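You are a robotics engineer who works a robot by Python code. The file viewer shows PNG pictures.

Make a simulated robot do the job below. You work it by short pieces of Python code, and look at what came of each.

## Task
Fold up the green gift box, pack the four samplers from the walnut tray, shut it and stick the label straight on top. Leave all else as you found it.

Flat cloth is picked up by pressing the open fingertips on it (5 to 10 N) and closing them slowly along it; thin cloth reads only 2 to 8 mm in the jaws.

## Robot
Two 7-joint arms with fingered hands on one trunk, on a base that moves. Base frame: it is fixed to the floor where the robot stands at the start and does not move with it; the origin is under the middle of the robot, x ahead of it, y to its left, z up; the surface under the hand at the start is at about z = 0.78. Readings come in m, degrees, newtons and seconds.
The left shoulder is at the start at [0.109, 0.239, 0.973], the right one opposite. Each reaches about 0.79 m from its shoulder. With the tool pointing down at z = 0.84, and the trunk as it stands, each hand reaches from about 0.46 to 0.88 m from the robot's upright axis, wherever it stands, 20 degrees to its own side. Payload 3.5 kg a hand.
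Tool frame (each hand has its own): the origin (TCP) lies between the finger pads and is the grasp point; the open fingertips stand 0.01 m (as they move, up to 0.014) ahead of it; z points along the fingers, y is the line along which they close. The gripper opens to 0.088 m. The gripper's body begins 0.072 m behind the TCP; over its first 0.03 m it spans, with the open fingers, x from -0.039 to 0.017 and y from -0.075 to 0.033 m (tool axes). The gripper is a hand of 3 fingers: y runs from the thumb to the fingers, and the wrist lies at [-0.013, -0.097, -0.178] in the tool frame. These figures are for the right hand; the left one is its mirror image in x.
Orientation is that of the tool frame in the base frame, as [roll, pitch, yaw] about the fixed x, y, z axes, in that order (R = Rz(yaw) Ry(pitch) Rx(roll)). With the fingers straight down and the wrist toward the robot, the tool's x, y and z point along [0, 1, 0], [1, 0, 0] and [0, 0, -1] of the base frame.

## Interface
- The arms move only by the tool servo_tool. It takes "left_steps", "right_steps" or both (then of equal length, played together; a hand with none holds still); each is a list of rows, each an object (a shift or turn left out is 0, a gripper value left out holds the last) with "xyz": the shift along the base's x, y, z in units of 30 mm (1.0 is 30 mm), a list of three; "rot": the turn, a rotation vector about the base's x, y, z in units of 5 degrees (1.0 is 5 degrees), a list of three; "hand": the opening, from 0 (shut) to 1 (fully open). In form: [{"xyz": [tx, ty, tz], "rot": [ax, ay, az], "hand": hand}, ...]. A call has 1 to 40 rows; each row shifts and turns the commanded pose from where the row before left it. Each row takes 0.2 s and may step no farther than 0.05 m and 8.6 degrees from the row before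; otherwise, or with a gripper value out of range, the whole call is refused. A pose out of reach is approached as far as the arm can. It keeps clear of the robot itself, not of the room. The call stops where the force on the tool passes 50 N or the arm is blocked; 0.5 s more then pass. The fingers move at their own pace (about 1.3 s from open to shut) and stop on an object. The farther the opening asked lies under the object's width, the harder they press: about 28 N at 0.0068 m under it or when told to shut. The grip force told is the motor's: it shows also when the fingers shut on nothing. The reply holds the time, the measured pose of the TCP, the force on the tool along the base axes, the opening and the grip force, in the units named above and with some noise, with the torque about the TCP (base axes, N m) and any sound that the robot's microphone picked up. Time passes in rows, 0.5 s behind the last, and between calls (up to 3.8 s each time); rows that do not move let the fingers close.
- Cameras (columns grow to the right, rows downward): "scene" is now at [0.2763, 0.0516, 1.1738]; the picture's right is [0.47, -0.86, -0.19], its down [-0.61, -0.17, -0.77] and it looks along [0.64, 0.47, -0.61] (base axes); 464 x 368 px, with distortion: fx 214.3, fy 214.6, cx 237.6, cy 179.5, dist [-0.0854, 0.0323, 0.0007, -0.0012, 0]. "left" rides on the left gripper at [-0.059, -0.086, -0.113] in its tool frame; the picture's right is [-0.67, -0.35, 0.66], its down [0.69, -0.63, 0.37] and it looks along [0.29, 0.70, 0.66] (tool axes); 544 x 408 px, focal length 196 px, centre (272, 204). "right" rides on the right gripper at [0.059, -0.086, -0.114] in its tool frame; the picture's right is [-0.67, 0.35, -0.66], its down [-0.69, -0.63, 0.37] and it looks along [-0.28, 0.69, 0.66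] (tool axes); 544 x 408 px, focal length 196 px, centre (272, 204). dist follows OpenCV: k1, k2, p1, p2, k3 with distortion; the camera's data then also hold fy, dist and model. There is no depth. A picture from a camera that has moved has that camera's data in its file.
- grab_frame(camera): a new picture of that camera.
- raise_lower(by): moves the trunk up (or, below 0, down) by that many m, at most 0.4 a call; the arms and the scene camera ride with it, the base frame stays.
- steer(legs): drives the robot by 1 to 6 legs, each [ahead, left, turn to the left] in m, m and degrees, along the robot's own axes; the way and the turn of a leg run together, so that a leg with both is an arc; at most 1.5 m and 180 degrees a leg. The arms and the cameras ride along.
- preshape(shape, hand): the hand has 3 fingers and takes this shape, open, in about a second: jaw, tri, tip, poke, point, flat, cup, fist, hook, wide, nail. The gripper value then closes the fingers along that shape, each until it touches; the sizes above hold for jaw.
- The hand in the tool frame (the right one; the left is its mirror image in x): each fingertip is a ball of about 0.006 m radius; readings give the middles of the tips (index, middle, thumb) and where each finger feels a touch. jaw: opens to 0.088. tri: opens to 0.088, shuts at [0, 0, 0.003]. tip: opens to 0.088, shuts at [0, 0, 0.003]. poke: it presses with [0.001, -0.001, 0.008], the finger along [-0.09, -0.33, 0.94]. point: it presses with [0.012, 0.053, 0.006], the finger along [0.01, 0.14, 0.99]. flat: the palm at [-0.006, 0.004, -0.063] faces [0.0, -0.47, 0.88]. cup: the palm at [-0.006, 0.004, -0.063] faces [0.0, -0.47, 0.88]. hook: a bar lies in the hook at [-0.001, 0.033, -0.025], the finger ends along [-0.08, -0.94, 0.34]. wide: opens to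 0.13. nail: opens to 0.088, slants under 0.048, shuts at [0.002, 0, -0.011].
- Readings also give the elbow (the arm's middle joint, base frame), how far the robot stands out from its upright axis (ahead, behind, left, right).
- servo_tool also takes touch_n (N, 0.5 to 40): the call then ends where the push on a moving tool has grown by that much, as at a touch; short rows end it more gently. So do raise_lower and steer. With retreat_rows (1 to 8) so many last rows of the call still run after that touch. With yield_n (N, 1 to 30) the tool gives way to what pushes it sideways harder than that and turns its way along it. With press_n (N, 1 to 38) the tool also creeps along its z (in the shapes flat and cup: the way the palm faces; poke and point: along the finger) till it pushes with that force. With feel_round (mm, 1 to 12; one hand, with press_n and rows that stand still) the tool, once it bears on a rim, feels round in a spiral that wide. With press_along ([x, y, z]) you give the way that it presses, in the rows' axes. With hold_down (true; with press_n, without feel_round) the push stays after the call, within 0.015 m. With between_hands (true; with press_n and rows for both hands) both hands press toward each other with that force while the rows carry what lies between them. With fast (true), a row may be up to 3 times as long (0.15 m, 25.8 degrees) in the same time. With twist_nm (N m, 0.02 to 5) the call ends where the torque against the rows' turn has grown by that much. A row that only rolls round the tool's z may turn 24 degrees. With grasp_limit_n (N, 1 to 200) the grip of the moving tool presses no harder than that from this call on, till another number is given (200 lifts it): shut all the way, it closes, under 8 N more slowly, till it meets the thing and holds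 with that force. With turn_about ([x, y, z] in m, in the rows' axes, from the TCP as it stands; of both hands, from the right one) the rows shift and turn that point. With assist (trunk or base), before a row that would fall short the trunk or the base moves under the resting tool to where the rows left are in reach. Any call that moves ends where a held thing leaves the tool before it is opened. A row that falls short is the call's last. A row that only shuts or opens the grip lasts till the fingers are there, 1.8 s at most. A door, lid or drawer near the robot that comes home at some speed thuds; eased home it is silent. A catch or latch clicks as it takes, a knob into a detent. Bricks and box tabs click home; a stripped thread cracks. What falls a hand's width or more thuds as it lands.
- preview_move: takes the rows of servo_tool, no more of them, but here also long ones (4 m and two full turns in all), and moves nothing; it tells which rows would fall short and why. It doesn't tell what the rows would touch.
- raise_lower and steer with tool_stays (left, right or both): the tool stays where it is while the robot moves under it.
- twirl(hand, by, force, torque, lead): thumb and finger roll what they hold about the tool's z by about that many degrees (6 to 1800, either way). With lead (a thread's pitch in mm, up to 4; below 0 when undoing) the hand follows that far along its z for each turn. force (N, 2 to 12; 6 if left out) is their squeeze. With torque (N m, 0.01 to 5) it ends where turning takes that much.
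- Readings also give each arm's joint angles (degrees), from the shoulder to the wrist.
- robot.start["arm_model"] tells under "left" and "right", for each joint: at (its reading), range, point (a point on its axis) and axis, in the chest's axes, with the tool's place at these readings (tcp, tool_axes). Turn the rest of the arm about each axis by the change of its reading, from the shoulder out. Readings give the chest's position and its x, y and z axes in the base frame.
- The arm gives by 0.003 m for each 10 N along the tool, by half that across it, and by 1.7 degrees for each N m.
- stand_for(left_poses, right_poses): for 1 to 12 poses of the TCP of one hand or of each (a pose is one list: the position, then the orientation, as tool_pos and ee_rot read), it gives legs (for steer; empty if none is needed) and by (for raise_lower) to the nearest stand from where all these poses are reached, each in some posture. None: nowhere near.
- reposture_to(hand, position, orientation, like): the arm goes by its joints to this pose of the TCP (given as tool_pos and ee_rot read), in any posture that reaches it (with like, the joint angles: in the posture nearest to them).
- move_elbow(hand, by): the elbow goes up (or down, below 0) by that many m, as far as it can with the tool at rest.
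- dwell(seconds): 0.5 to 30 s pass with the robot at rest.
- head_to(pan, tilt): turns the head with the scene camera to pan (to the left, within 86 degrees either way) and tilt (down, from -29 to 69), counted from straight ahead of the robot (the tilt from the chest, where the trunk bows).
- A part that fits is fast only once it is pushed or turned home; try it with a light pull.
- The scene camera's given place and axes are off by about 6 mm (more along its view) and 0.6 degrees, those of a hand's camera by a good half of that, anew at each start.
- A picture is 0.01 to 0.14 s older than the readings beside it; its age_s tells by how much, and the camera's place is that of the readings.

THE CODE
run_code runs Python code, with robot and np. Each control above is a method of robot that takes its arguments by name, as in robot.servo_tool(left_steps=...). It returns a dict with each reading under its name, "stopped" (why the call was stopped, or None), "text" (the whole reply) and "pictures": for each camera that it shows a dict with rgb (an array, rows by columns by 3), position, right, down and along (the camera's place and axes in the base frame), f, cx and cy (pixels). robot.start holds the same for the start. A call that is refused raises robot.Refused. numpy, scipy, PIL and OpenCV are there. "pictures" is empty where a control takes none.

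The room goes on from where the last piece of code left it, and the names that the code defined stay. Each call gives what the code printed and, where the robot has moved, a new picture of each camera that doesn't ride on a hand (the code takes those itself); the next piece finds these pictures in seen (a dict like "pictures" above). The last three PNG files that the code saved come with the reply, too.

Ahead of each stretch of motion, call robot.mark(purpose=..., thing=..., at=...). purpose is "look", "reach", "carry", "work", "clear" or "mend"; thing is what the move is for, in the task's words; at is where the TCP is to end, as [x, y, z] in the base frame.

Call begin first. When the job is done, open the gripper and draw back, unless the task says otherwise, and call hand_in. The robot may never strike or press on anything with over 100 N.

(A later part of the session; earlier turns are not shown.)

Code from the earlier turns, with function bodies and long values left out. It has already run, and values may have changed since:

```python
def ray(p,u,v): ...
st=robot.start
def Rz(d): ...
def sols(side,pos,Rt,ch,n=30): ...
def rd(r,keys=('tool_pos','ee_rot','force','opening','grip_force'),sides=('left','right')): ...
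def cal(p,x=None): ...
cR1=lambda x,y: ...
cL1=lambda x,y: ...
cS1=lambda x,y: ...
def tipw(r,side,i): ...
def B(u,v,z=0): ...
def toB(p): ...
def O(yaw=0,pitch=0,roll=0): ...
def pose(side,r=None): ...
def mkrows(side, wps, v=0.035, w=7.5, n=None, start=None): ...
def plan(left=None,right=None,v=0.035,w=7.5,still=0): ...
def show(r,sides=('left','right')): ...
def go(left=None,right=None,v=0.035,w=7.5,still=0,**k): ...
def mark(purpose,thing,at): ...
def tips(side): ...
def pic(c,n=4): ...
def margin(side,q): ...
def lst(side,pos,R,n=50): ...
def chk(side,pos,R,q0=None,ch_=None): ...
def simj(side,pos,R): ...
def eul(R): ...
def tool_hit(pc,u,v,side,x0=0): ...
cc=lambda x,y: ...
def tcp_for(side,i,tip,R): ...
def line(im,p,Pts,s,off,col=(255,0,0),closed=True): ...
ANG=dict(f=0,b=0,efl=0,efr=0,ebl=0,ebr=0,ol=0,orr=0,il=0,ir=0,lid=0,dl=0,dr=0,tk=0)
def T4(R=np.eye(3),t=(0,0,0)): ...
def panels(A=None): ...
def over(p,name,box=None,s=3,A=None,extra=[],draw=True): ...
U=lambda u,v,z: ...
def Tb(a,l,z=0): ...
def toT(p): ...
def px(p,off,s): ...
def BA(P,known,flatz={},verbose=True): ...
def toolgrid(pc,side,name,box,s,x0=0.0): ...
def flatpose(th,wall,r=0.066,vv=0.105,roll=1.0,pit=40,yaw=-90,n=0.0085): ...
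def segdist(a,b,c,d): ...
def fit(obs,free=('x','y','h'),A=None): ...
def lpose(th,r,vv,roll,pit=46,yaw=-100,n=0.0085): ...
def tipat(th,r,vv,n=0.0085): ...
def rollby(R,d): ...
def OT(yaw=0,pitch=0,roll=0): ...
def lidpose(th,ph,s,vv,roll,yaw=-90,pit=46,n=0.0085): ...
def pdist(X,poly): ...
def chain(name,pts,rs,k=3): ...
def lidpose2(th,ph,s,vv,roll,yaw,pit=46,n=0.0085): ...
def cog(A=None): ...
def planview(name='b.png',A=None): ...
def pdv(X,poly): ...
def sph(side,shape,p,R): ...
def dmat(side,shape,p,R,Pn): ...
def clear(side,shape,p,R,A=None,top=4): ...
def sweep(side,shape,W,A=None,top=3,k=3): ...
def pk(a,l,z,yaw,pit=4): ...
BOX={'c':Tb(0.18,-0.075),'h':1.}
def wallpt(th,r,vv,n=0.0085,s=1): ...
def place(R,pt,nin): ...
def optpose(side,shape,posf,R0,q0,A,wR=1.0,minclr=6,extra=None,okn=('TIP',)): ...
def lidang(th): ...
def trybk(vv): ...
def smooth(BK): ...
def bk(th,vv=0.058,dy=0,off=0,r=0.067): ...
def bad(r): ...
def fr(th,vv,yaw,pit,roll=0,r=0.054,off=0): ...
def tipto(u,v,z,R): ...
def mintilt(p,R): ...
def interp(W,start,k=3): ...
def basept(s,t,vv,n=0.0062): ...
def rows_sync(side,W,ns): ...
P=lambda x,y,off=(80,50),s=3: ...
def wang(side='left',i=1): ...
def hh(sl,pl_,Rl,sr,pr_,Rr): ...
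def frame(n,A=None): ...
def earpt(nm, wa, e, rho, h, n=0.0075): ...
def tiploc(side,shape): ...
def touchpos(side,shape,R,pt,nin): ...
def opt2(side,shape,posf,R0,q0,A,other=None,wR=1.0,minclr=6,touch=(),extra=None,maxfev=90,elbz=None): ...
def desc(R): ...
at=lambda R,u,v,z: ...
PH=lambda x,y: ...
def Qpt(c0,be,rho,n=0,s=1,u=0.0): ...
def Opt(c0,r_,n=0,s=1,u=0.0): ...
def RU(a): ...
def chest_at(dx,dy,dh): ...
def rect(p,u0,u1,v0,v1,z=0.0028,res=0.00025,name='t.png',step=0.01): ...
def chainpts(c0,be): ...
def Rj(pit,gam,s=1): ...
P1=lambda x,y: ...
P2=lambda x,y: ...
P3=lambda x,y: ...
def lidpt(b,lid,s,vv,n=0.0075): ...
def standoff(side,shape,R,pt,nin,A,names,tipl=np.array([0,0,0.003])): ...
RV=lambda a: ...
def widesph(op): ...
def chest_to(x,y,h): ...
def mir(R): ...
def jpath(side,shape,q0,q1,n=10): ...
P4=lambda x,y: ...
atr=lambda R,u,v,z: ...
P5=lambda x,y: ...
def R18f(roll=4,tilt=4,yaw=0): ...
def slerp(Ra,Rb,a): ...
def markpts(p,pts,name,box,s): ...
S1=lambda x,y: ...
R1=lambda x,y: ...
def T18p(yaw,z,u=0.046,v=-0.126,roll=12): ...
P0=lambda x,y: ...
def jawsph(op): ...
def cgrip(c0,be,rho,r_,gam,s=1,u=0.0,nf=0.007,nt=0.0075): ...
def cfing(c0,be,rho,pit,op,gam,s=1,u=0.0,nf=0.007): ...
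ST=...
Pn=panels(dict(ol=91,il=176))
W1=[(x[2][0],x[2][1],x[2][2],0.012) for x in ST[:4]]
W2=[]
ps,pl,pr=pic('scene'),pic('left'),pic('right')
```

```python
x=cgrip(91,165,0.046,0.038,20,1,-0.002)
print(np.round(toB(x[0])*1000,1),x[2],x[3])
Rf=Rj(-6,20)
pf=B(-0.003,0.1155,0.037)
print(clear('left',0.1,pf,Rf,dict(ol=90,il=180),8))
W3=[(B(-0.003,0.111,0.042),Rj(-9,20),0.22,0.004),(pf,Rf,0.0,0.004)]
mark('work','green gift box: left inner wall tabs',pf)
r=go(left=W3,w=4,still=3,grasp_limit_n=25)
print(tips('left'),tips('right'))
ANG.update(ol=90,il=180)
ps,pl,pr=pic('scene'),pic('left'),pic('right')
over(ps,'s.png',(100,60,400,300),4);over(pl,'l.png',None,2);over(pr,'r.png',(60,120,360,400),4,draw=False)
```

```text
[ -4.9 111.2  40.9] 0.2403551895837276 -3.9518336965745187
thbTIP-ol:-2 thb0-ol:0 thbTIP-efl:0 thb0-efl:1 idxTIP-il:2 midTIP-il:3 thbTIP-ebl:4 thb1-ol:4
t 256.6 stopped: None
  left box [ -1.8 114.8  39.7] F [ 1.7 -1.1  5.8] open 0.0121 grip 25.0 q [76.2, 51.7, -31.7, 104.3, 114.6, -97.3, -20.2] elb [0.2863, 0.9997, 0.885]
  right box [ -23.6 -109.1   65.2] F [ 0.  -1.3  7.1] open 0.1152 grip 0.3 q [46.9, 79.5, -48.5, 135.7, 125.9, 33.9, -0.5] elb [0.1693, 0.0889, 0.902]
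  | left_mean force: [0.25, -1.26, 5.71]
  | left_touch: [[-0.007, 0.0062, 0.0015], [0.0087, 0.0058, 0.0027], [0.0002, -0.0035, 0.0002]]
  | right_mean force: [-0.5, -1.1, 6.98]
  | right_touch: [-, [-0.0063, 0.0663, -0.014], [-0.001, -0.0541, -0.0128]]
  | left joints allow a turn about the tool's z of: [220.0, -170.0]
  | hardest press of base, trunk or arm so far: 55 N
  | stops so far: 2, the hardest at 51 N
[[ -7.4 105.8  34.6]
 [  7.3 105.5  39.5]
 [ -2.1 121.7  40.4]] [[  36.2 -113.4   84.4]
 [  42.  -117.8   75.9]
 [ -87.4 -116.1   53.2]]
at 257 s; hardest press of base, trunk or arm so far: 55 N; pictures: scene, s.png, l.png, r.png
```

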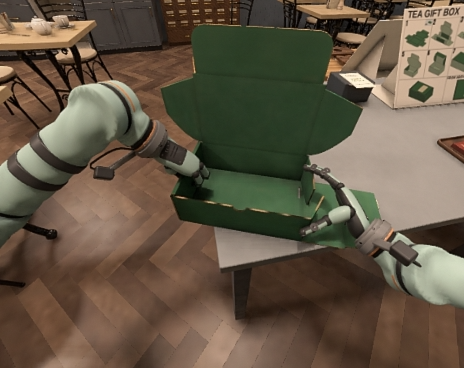

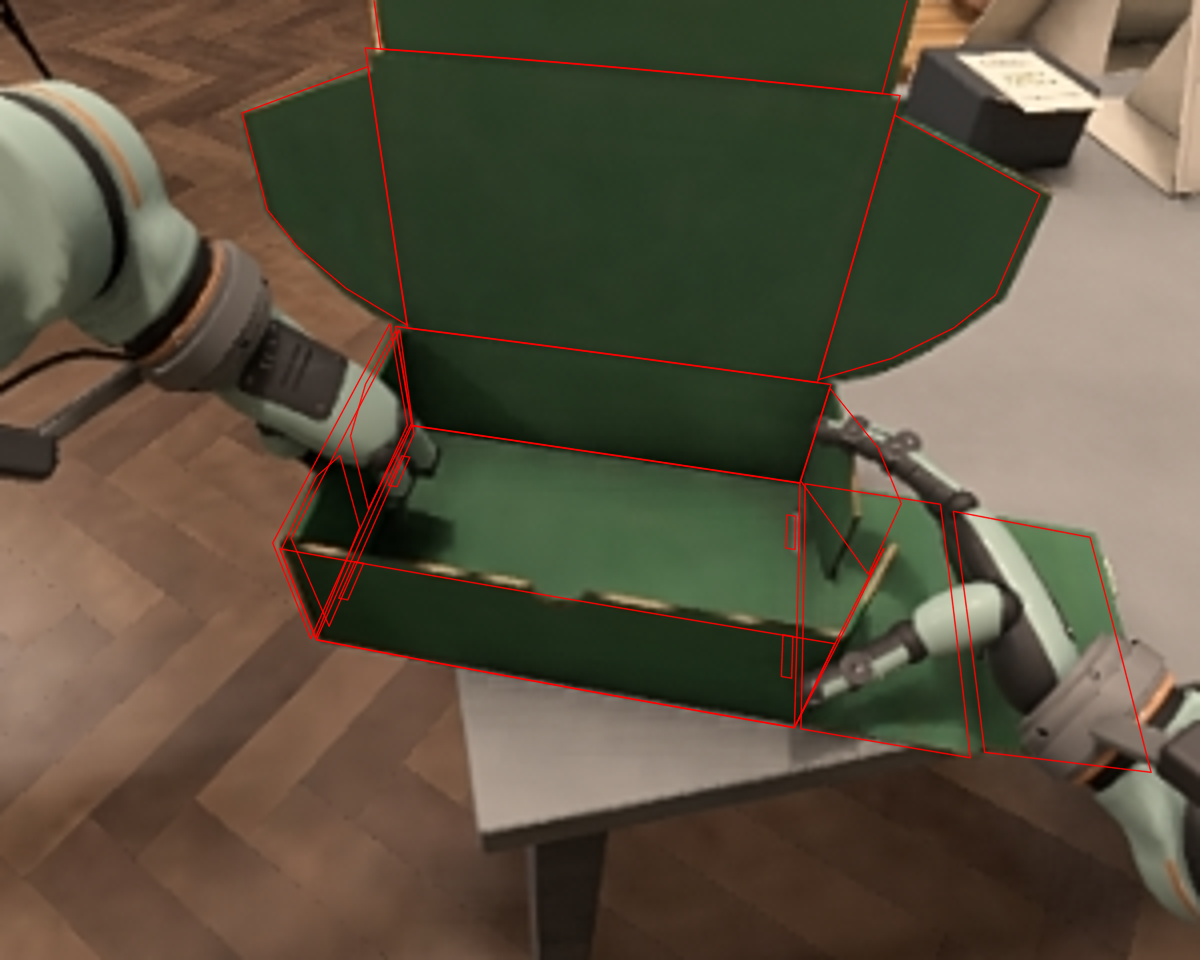

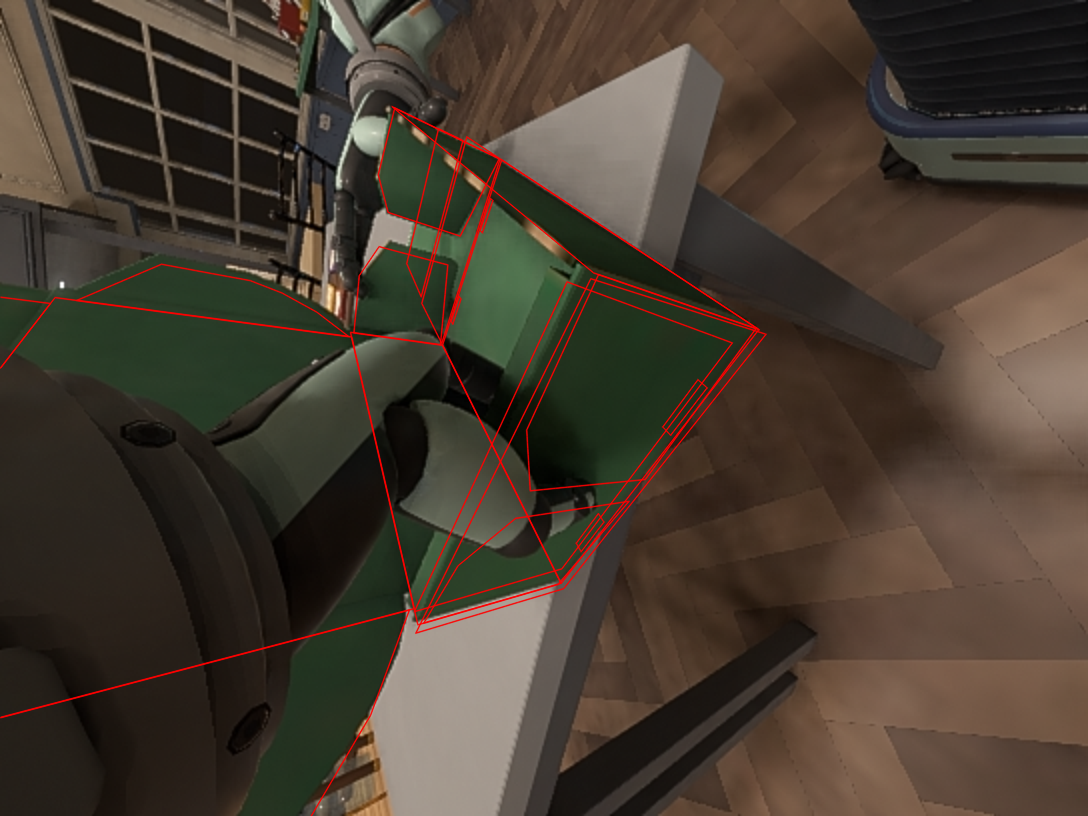

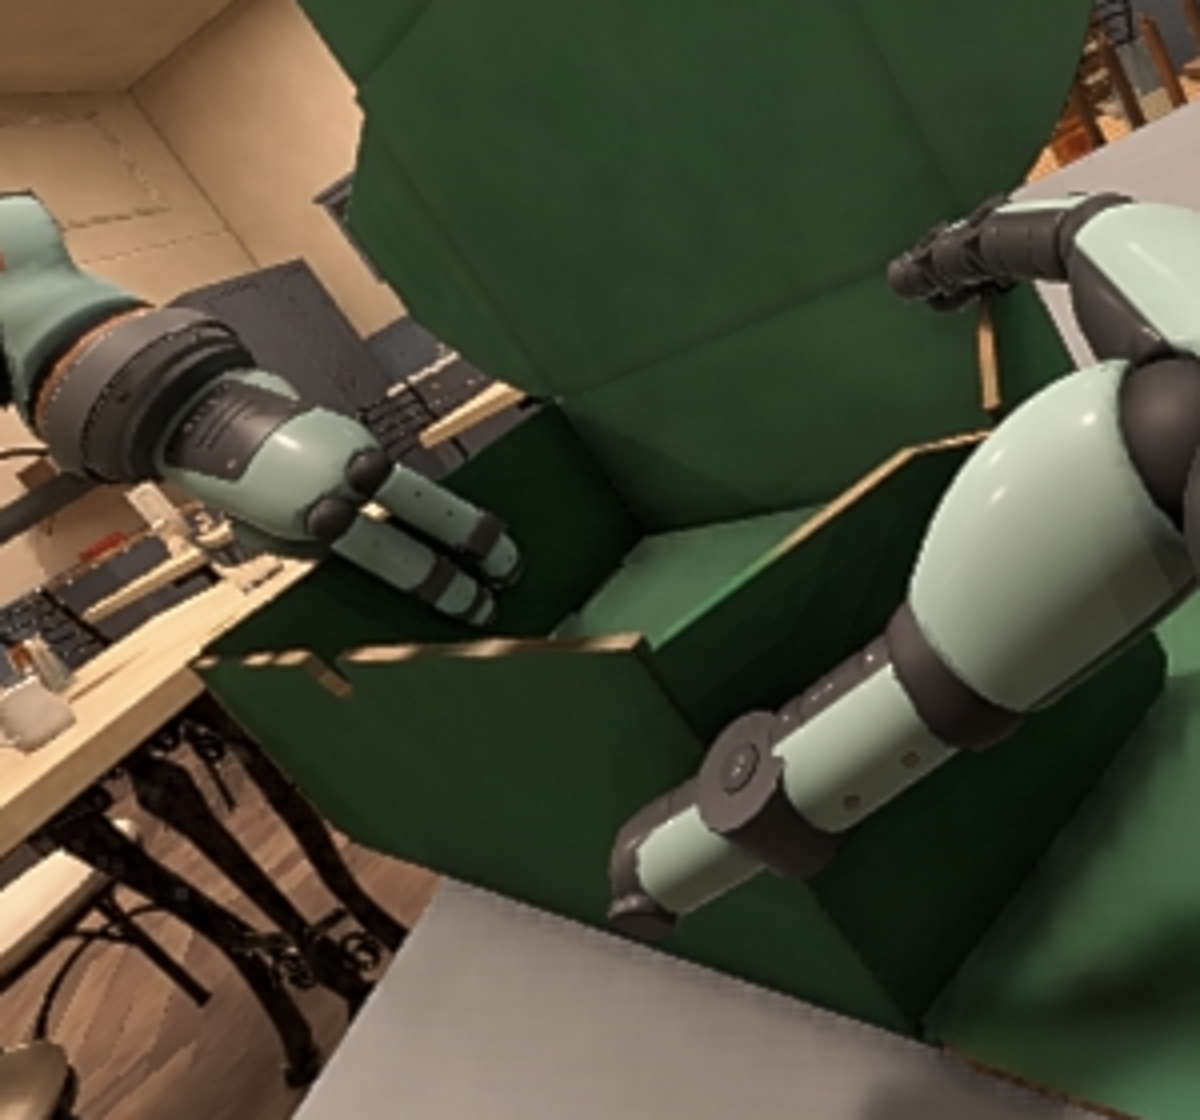

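```python
print(r['text']); print([k for k in st.keys()])
over(pl,'l.png',(170,110,420,340),5,draw=False);over(ps,'s.png',(160,140,340,260),6,draw=False)
```

```text
time_s: 256.6
left_tool_pos: [0.488, 0.7108, 0.8197]
left_ee_rot: [-173.2, -20.0, -12.9]
left_force: [1.5, -1.4, 5.8]
left_mean force: [0.25, -1.26, 5.71]
left_wrist_torque: [-0.06, -0.02, 0.05]
left_opening: 0.0121
left_grip_force: 25.0
left_shape: jaw
left_fingertips: [[-0.0067, 0.0095, 0.0019], [0.0088, 0.0093, 0.0023], [-0.0003, -0.0069, 0.0]]
left_touch: [[-0.007, 0.0062, 0.0015], [0.0087, 0.0058, 0.0027], [0.0002, -0.0035, 0.0002]]
left_joint angles: [76.2, 51.7, -31.7, 104.3, 114.6, -97.3, -20.2]
left_elbow: [0.2863, 0.9997, 0.885]
right_tool_pos: [0.4252, 0.4948, 0.8452]
right_ee_rot: [122.9, -75.4, 135.5]
right_force: [-0.2, -1.3, 7.1]
right_mean force: [-0.5, -1.1, 6.98]
right_wrist_torque: [-0.23, -0.47, 0.07]
right_opening: 0.1152
right_grip_force: 0.3
right_shape: wide
right_fingertips: [[0.0055, 0.0625, -0.005], [-0.0046, 0.0664, -0.008], [0.0008, -0.0649, -0.0073]]
right_touch: [-, [-0.0063, 0.0663, -0.014], [-0.001, -0.0541, -0.0128]]
right_joint angles: [46.9, 79.5, -48.5, 135.7, 125.9, 33.9, -0.5]
right_elbow: [0.1693, 0.0889, 0.902]
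left joints allow a turn about the tool's z of: [220.0, -170.0]
trunk travel left (down, up): [-0.073, 0.382]
robot x, y, heading: [-0.0877, 0.5954, 0.8]
stands out: [0.601, 0.254, 0.473, 0.574]
chest position: [-0.0067, 0.5962, 0.9766]
chest axes: [[0.9272, 0.0162, -0.3742], [-0.0171, 0.9999, 0.0009], [0.3742, 0.0056, 0.9273]]
head pan, tilt: [0.1, 25.9]
hardest press of base, trunk or arm so far: 55 N
stops so far: 2, the hardest at 51 N
['stopped', 'text', 'time_s', 'left_tool_pos', 'left_ee_rot', 'left_force', 'left_wrist_torque', 'left_opening', 'left_grip_force', 'left_shape', 'left_fingertips', 'left_joint angles', 'left_elbow', 'right_tool_pos', 'right_ee_rot', 'right_force', 'right_wrist_torque', 'right_opening', 'right_grip_force', 'right_shape', 'right_fingertips', 'right_joint angles', 'right_elbow', 'trunk travel left (down, up)', 'robot x, y, heading', 'stands out', 'chest position', 'chest axes', 'head pan, tilt', 'pictures', 'arm_model']
at 257 s; hardest press of base, trunk or arm so far: 55 N; pictures: l.png, s.png
```

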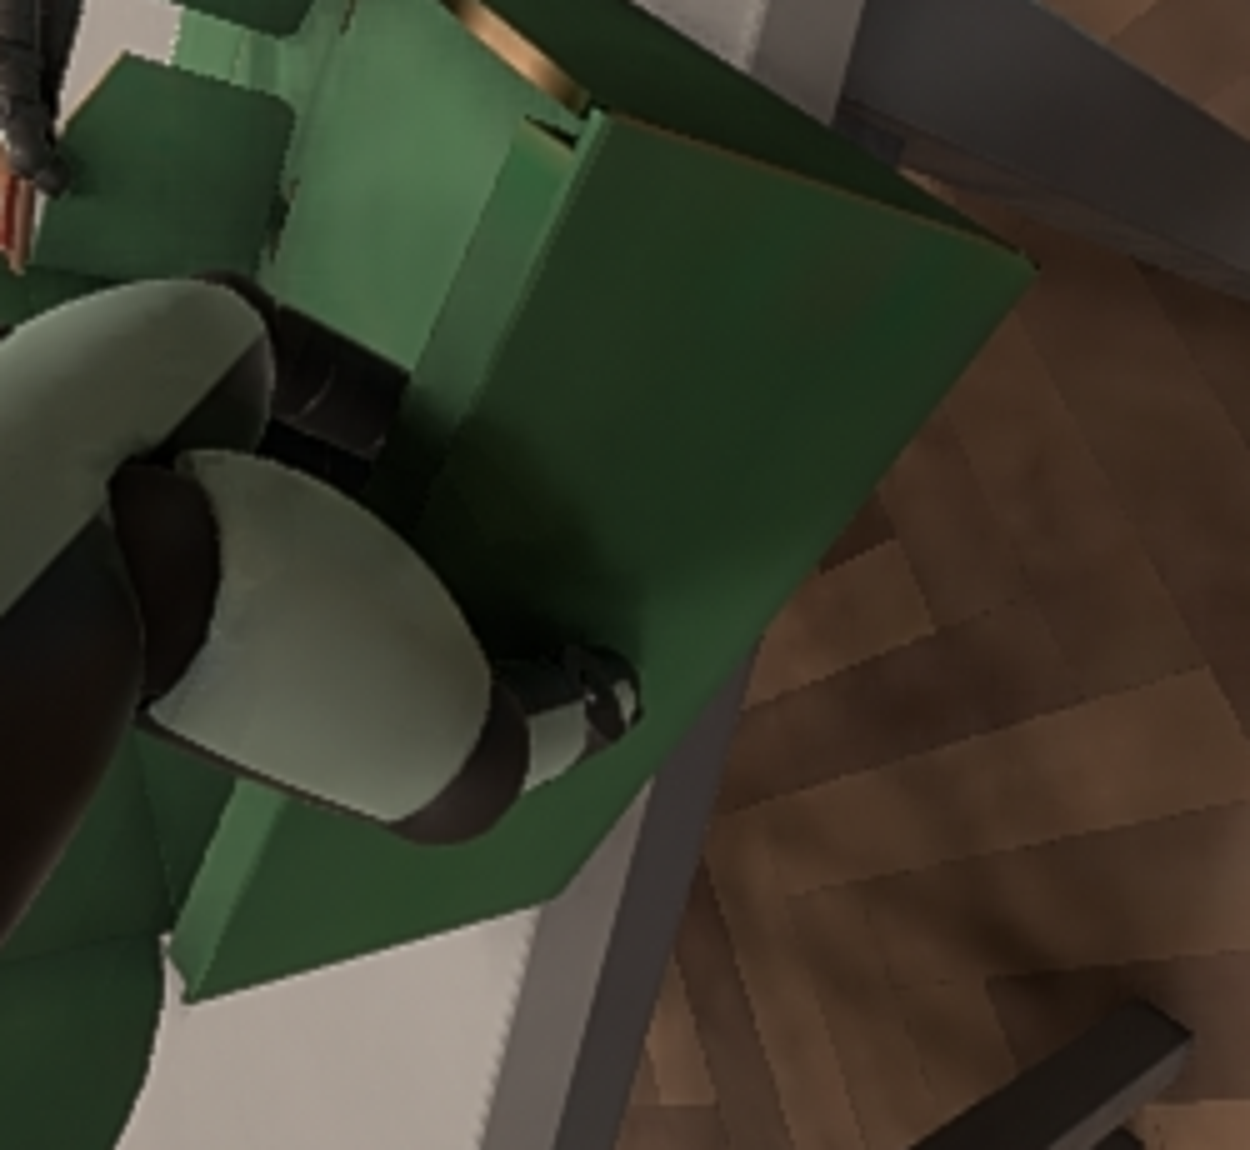

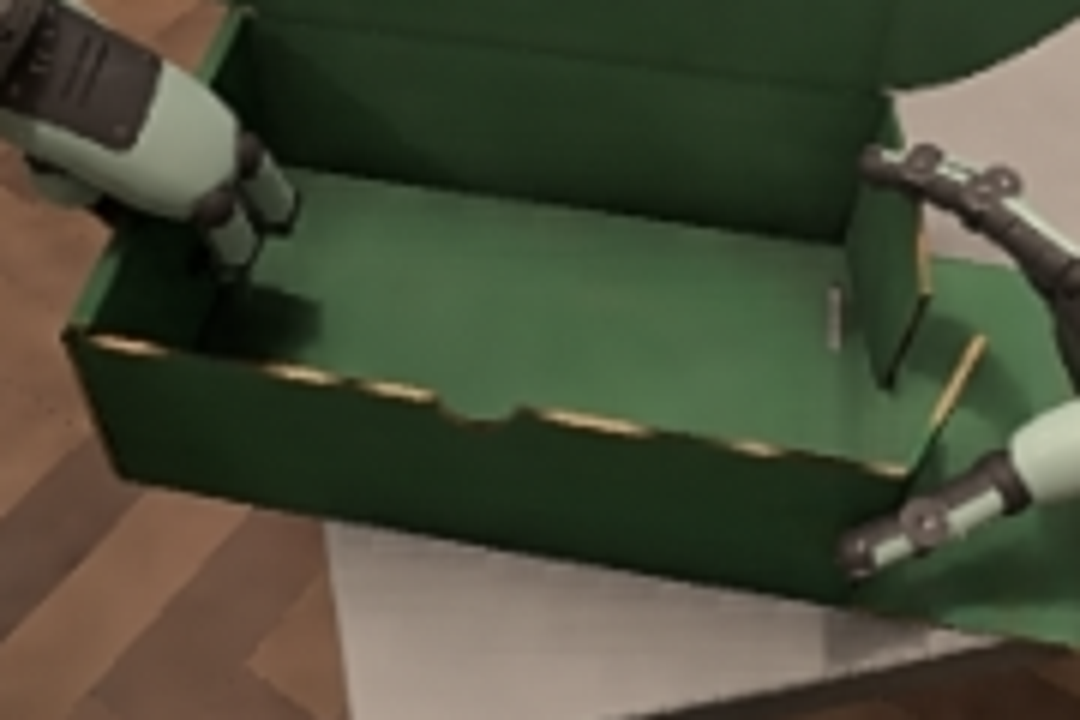

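```python
p0,R0=pose('left')
for pit in (8,0,-6,-12,-18):
    print(pit,clear('left',0.1,B(-0.002,0.1165,0.0397),Rj(pit,20),dict(ol=90,il=180),9))
c=lambda x,y:(170+x/5-0.4,110+y/5-0.4)
for nm,(x,y),u in [('outer top front',(600,112),-0.078),('strip inner front',(527,117),-0.074),('strip outer front',(578,145),-0.074),('outer bottom front',(1036,266),-0.078),('outer bottom back',(562,895),0.078),('outer top back',(188,1000),0.078),('strip inner back',(170,945),0.074)]:
    d=ray(pl,*c(x,y)); o=toB(pl['position']); dd=Rz(BOX['h']).T@d
    print(nm,np.round((o+dd*(u-o[0])/dd[0])*1000,1))
print(np.round(toB(pl['position'])*1000))
```

```text
8 thbTIP-ol:-1 thbTIP-efl:2 midTIP-il:2 thb0-ol:2 idxTIP-il:2 thb0-efl:3 thbTIP-ebl:3 mid0-il:4 idx0-il:4
0 thbTIP-ol:-1 thb0-ol:2 thbTIP-efl:2 idxTIP-il:2 midTIP-il:2 thb0-efl:3 thbTIP-ebl:4 mid0-il:5 idx0-il:5
-6 thbTIP-ol:-1 thb0-ol:1 idxTIP-il:1 midTIP-il:2 thbTIP-efl:2 thb0-efl:2 thbTIP-ebl:4 idx0-il:4 mid0-il:5
-12 thbTIP-ol:-1 thb0-ol:0 idxTIP-il:1 thb0-efl:2 midTIP-il:2 thbTIP-efl:2 thb1-ol:3 thb1-efl:4 thbTIP-ebl:4
-18 thbTIP-ol:-1 thb0-ol:-0 thb1-ol:-0 idxTIP-il:-0 thb2-ol:0 thb0-efl:1 midTIP-il:1 thb1-efl:1 thbTIP-efl:2
outer top front [-78.  112.5  78.1]
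strip inner front [-74.  106.1  80.9]
strip outer front [-74.  110.3  77.1]
outer bottom front [-78.  116.4   2.9]
outer bottom back [ 78.  116.2  -1.3]
outer top back [ 78.  116.1  79.7]
strip inner back [ 74.  108.   81.9]
[-94. 187. 136.]
at 257 s; hardest press of base, trunk or arm so far: 55 N; pictures: none, as the robot has not moved
```

```python
BOX['c']=B(0,-0.003,0)
p0,R0=pose('left')
Rn=Rj(-15,20)
rows=mkrows('left',[(p0,Rn)],n=5)+[{'xyz':[0,0,0]}]*3
mark('work','green gift box: left inner wall tabs',p0-[0,0,0.003])
r=show(robot.servo_tool(left_steps=rows,press_n=16,press_along=[0,0,-1]))
print(tips('left'),tips('right'))
ps,pl,pr=pic('scene'),pic('left'),pic('right')
over(pl,'l.png',(170,110,420,340),5,draw=False);over(ps,'s.png',(160,140,340,260),6,draw=False)
```

```text
t 258.4 stopped: None
  left box [ -2.1 117.3  38.4] F [ 2.6 -3.2 15.4] open 0.011 grip 25.2 q [81.2, 51.4, -37.3, 104.6, 113.0, -101.9, -15.5] elb [0.2953, 0.9897, 0.9017]
  right box [ -23.7 -106.4   65.2] F [-0.5 -0.1  7.9] open 0.1152 grip 0.8 q [47.0, 79.4, -48.6, 135.6, 125.9, 33.9, -0.6] elb [0.1693, 0.0889, 0.902]
  | left_mean force: [2.26, -3.09, 15.16]
  | left_touch: [[-0.0083, 0.0062, 0.0026], [0.0077, 0.0056, 0.0039], [-0.0003, -0.0051, -0.001]]
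  | right_mean force: [-0.48, -0.54, 7.5]
  | right_touch: [-, [-0.006, 0.0668, -0.0136], [-0.0003, -0.0543, -0.013]]
  | left joints allow a turn about the tool's z of: [220.0, -180.0]
  | hardest press of base, trunk or arm so far: 55 N
  | stops so far: 2, the hardest at 51 N
[[ -9.6 111.   32.8]
 [  7.  108.7  38. ]
 [ -1.8 126.   39.8]] [[  36.1 -110.6   84.4]
 [  41.9 -115.    75.8]
 [ -87.5 -113.5   53.3]]
at 258 s; hardest press of base, trunk or arm so far: 55 N; pictures: scene, l.png, s.png
```

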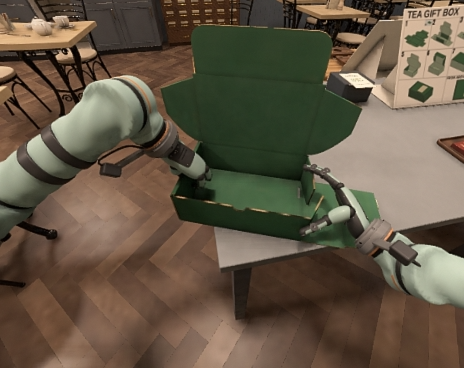

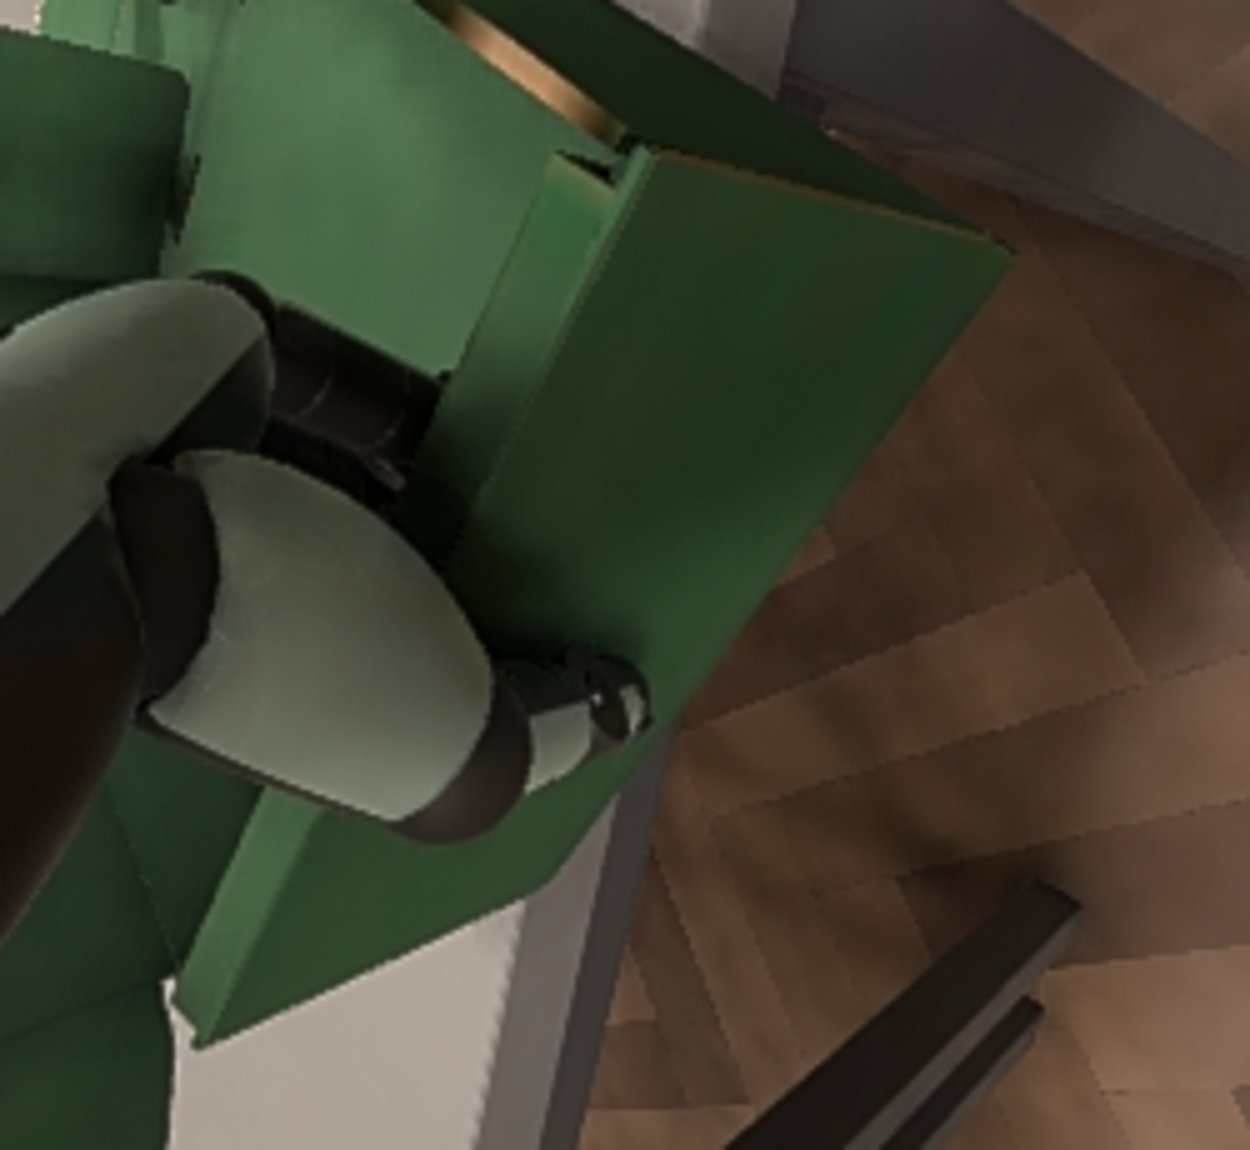

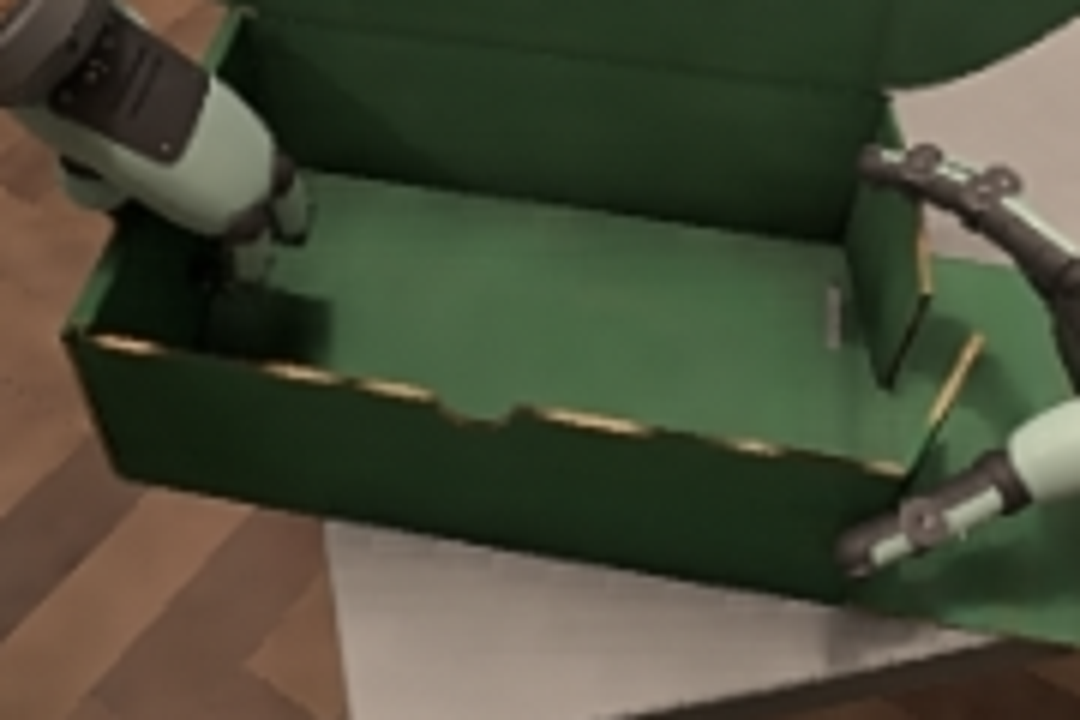

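```python
nm,X,rr=sph('left',0.1,np.zeros(3),np.eye(3))
for n,x,r_ in zip(nm,X,rr): print(n,np.round(x*1000),r_)
over(pr,'r.png',(110,190,250,310),8,draw=False)
over(pl,'l.png',None,2,draw=False)
```

```text
idxTIP [-5. 10.  3.] 6.0
idx0 [-6. 13. -2.] 6.166666666666666
idx0 [-6. 16. -8.] 6.333333333333333
idx1 [ -7.  19. -13.] 6.5
idx1 [ -8.  21. -20.] 6.833333333333334
idx1 [ -8.  23. -26.] 7.166666666666667
idx2 [ -9.  25. -33.] 7.5
idx2 [ -9.  25. -44.] 8.333333333333334
idx2 [-10.  24. -55.] 9.166666666666666
idxroot [-10.  23. -66.] 10.0
midTIP [ 9. 10.  3.] 6.0
mid0 [ 9. 13. -2.] 6.166666666666666
mid0 [ 9. 16. -7.] 6.333333333333333
mid1 [  9.  19. -12.] 6.5
mid1 [  9.  22. -18.] 6.833333333333334
mid1 [  9.  25. -25.] 7.166666666666667
mid2 [  9.  27. -31.] 7.5
mid2 [  9.  27. -43.] 8.333333333333334
mid2 [  8.  26. -54.] 9.166666666666666
midroot [  8.  25. -66.] 10.0
thbTIP [  0. -10.   2.] 7.0
thb0 [ -0. -13.  -4.] 7.333333333333334
thb0 [ -1. -16. -11.] 7.666666666666666
thb1 [ -1. -19. -17.] 8.0
thb1 [ -1. -21. -25.] 8.333333333333334
thb1 [ -1. -24. -34.] 8.666666666666668
thb2 [ -1. -26. -42.] 9.0
thb2 [ -4. -26. -54.] 10.666666666666668
thb2 [ -7. -26. -67.] 12.333333333333332
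thbroot [-10. -26. -79.] 14.0
palm [  2.   5. -78.] 17.0
palm [  5. -12. -88.] 19.0
palm [  8. -28. -98.] 22.0
cam [ -59.  -92. -119.] 24.0
camarm [ -35.  -78. -125.] 10.0
wrist [  13.  -78. -152.] 42.0
wrist [  13.  -97. -178.] 55.0
flange [ -19.  -53. -119.] 11.0
flange [ -10.  -35. -133.] 11.0
flange [  13.  -27. -138.] 11.0
flange [  36.  -35. -133.] 11.0
flange [  45.  -53. -119.] 11.0
flange [  36.  -71. -105.] 11.0
flange [  13.  -79. -100.] 11.0
flange [ -10.  -71. -105.] 11.0
at 258 s; hardest press of base, trunk or arm so far: 55 N; pictures: r.png, l.png
```

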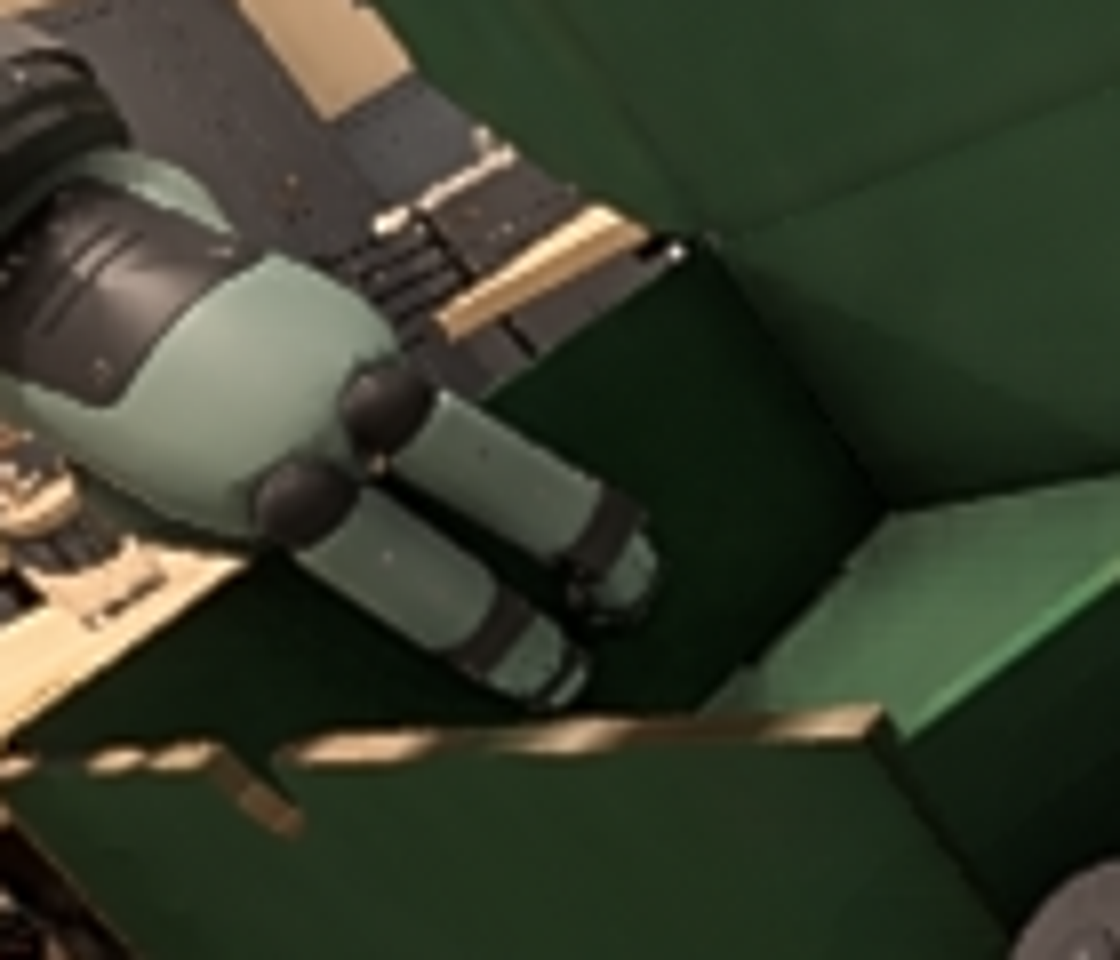

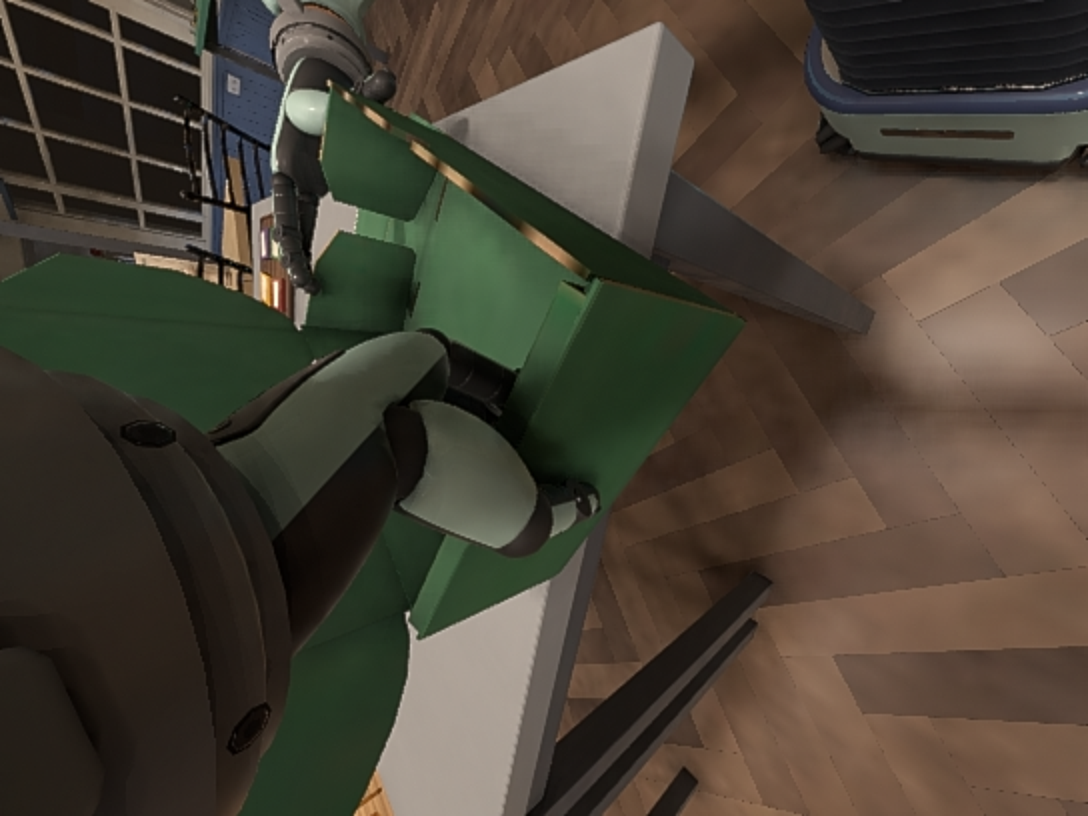

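```python
p0,R0=pose('left')
Rn=Rj(0,18)
rows=mkrows('left',[(p0,Rn)],n=5)+[{'xyz':[0,0,0]}]*7
for x in rows: x['hand']=0.0
mark('work','green gift box: left inner wall tabs',p0-[0,0,0.012])
r=show(robot.servo_tool(left_steps=rows,press_n=26,press_along=[0,0,-1],grasp_limit_n=12))
print(tips('left'),tips('right'))
ps,pl,pr=pic('scene'),pic('left'),pic('right')
over(pl,'l.png',(170,80,420,340),4,draw=False);over(ps,'s.png',(160,140,340,260),6,draw=False);over(pr,'r.png',(110,190,250,310),8,draw=False)
```

```text
t 261.0 stopped: None
  left box [ -2.9 117.7  18.1] F [ 1.5 -1.  24.9] open 0.0121 grip 12.0 q [71.8, 50.5, -29.9, 101.4, 116.1, -93.5, -25.2] elb [0.2751, 1.0034, 0.8634]
  right box [ -26.8 -106.8   66.1] F [-0.7  0.5  7. ] open 0.1152 grip 0.7 q [47.0, 79.2, -48.6, 135.4, 125.9, 33.8, -0.5] elb [0.1661, 0.0898, 0.8974]
  | left_mean force: [0.06, -1.22, 18.77]
  | left_touch: [[-0.0047, 0.0055, 0.0022], [0.0095, 0.0047, 0.0018], [0.0011, -0.0037, 0.0021]]
  | right_mean force: [-0.06, -0.4, 6.78]
  | right_touch: [-, [-0.0056, 0.0664, -0.0141], [-0.0012, -0.0541, -0.0133]]
  | left joints allow a turn about the tool's z of: [210.0, -170.0]
  | hardest press of base, trunk or arm so far: 55 N
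  | stops so far: 2, the hardest at 51 N
[[ -6.3 108.3  15. ]
 [  6.2 109.   19.2]
 [ -1.  125.6  17.8]] [[  32.7 -111.3   83.7]
 [  38.8 -115.5   76.7]
 [ -89.7 -114.    53.5]]
at 261 s; hardest press of base, trunk or arm so far: 55 N; pictures: scene, l.png, s.png, r.png
```

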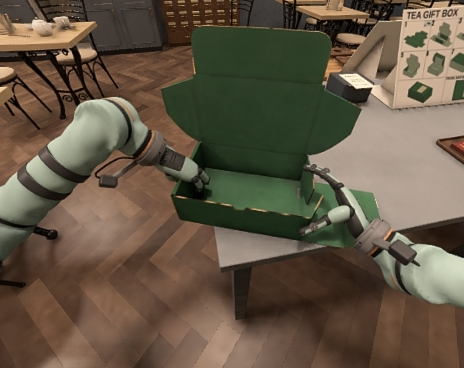

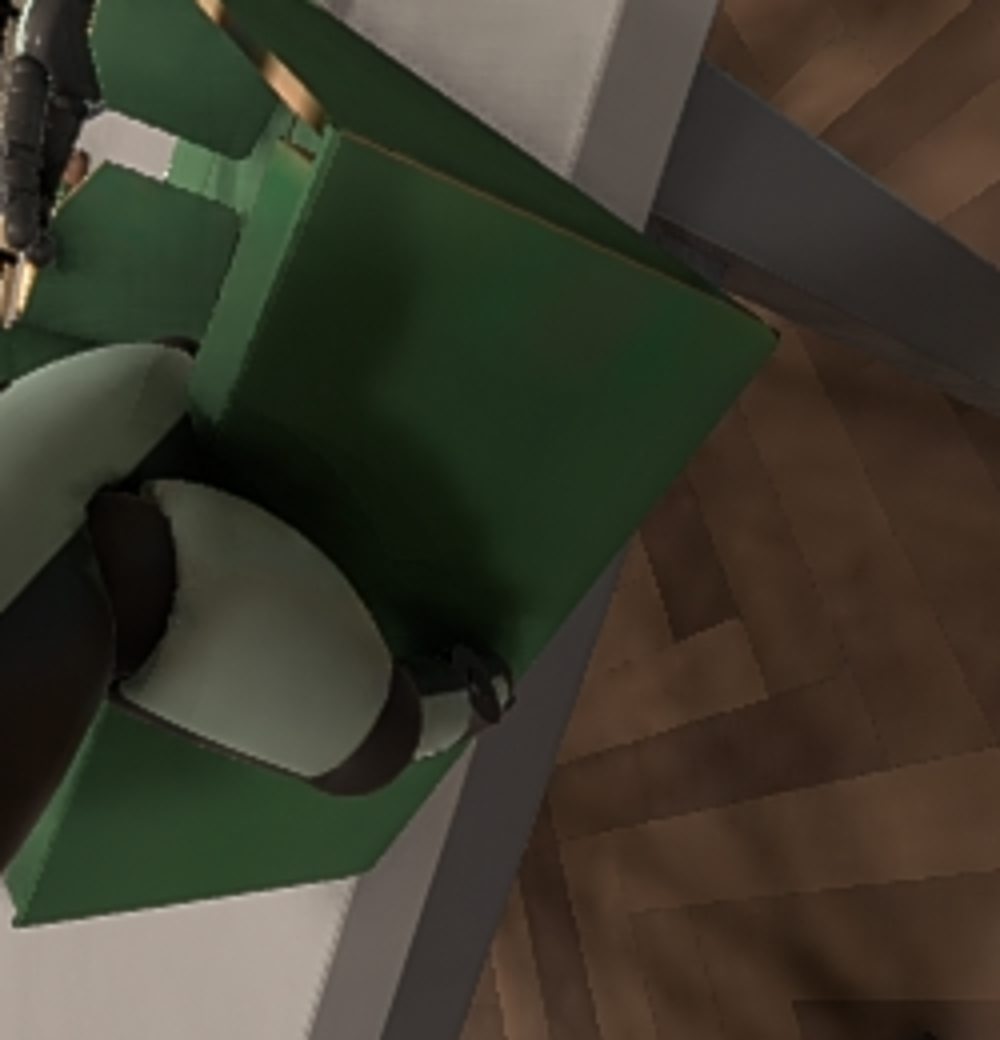

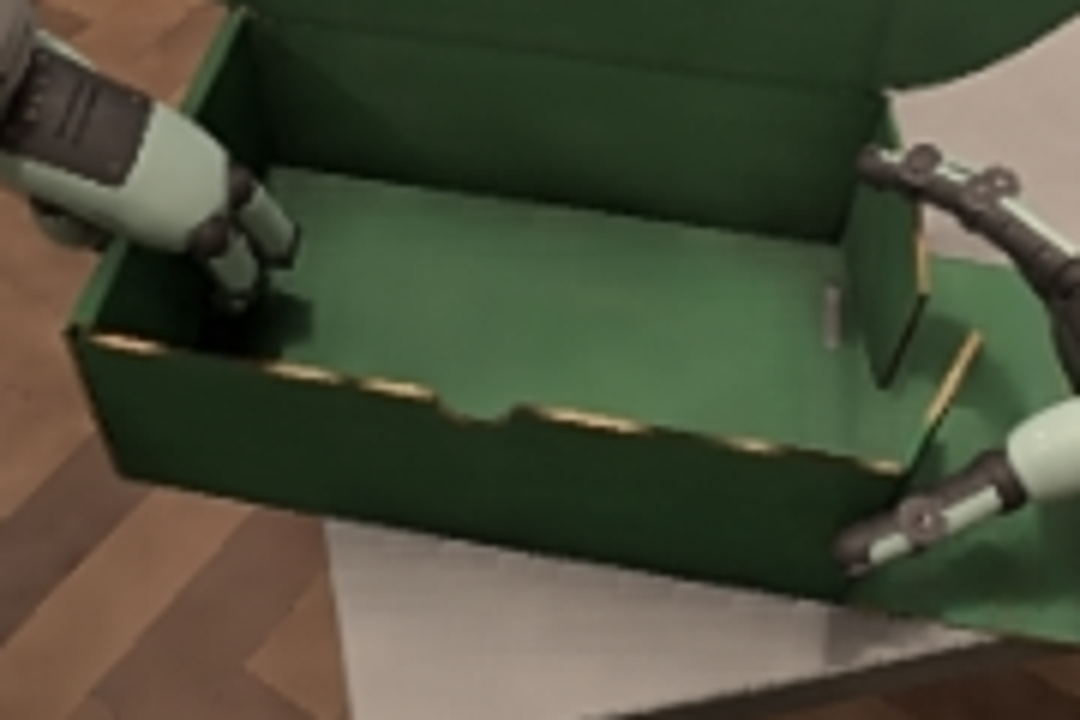

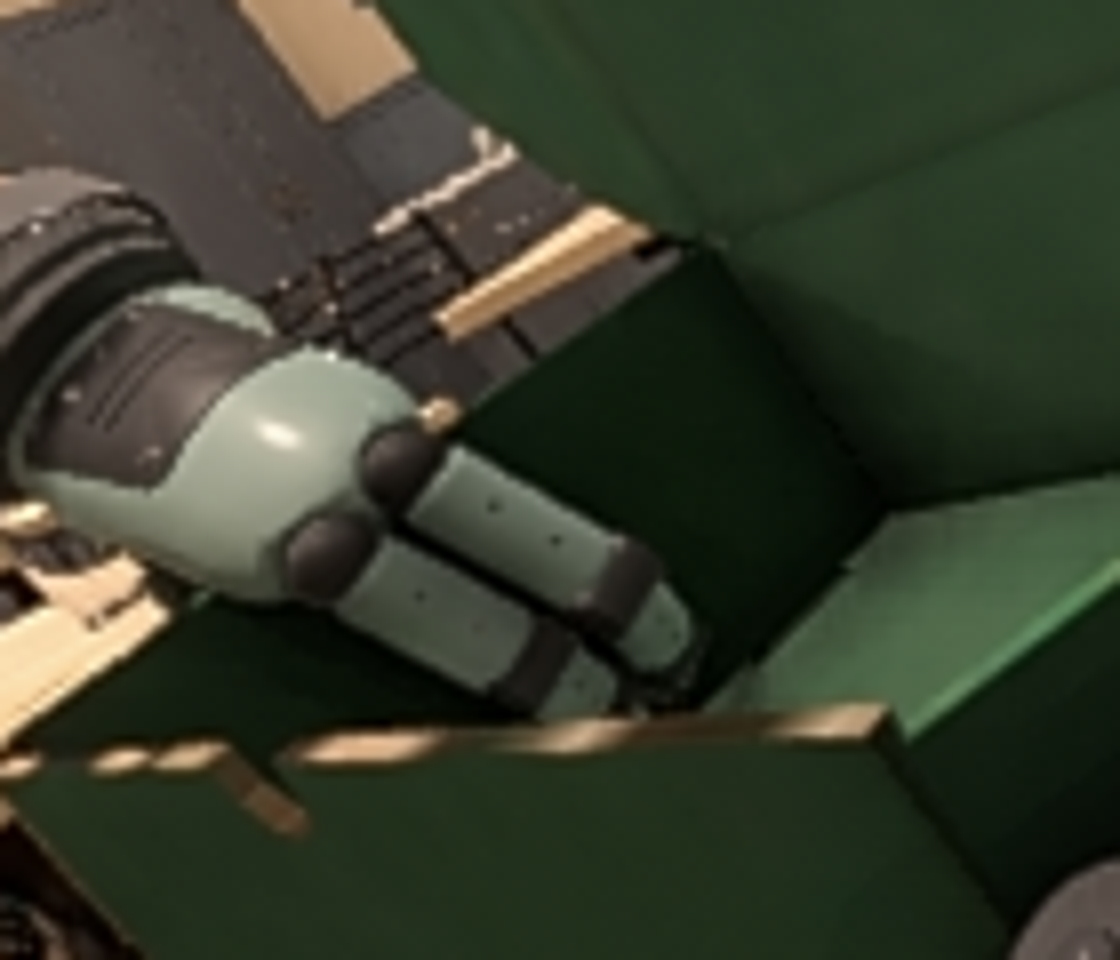

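```python
p0,R0=pose('left')
rows=[{'xyz':[0,0,0.002/0.03],'hand':0.0}]*3+[{'xyz':[0,0,0],'hand':0.0}]*4
mark('work','green gift box: left inner wall tabs',p0+[0,0,0.002])
r=show(robot.servo_tool(left_steps=rows,grasp_limit_n=45))
print(tips('left'),r['left_fingertips'])
ps,pl,pr=pic('scene'),pic('left'),pic('right')
over(pl,'l.png',(170,80,420,340),4,draw=False);over(ps,'s.png',(160,140,340,260),6,draw=False);over(pr,'r.png',(110,190,250,310),8,draw=False)
```

```text
t 262.5 stopped: None
  left box [ -2.6 117.8  19.3] F [ 1.4 -2.8  9.8] open 0.0098 grip 28.1 q [72.2, 50.8, -30.1, 101.7, 116.2, -93.7, -24.8] elb [0.2756, 1.0013, 0.8653]
  right box [ -26.3 -106.6   66.1] F [-0.8 -0.5  7. ] open 0.1152 grip 0.0 q [47.0, 79.5, -48.6, 135.7, 126.0, 34.0, -0.6] elb [0.1679, 0.0892, 0.8994]
  | left_mean force: [0.24, -2.78, 10.43]
  | left_touch: [[-0.0063, 0.0051, 0.0024], [0.0085, 0.0052, 0.0016], [0.0008, -0.0041, 0.0004]]
  | right_mean force: [-1.16, -0.61, 6.35]
  | right_touch: [-, [-0.0065, 0.0674, -0.0144], [-0.0005, -0.0539, -0.013]]
  | left joints allow a turn about the tool's z of: [210.0, -170.0]
  | hardest press of base, trunk or arm so far: 55 N
  | stops so far: 2, the hardest at 51 N
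[[ -7.7 110.2  15.9]
 [  5.5 109.   19.8]
 [ -2.  125.5  18.8]] [[-0.0059, 0.0077, 0.0016], [0.0079, 0.0089, 0.0018], [0.0004, -0.0076, 0.0008]]
at 263 s; hardest press of base, trunk or arm so far: 55 N; pictures: scene, l.png, s.png, r.png
```

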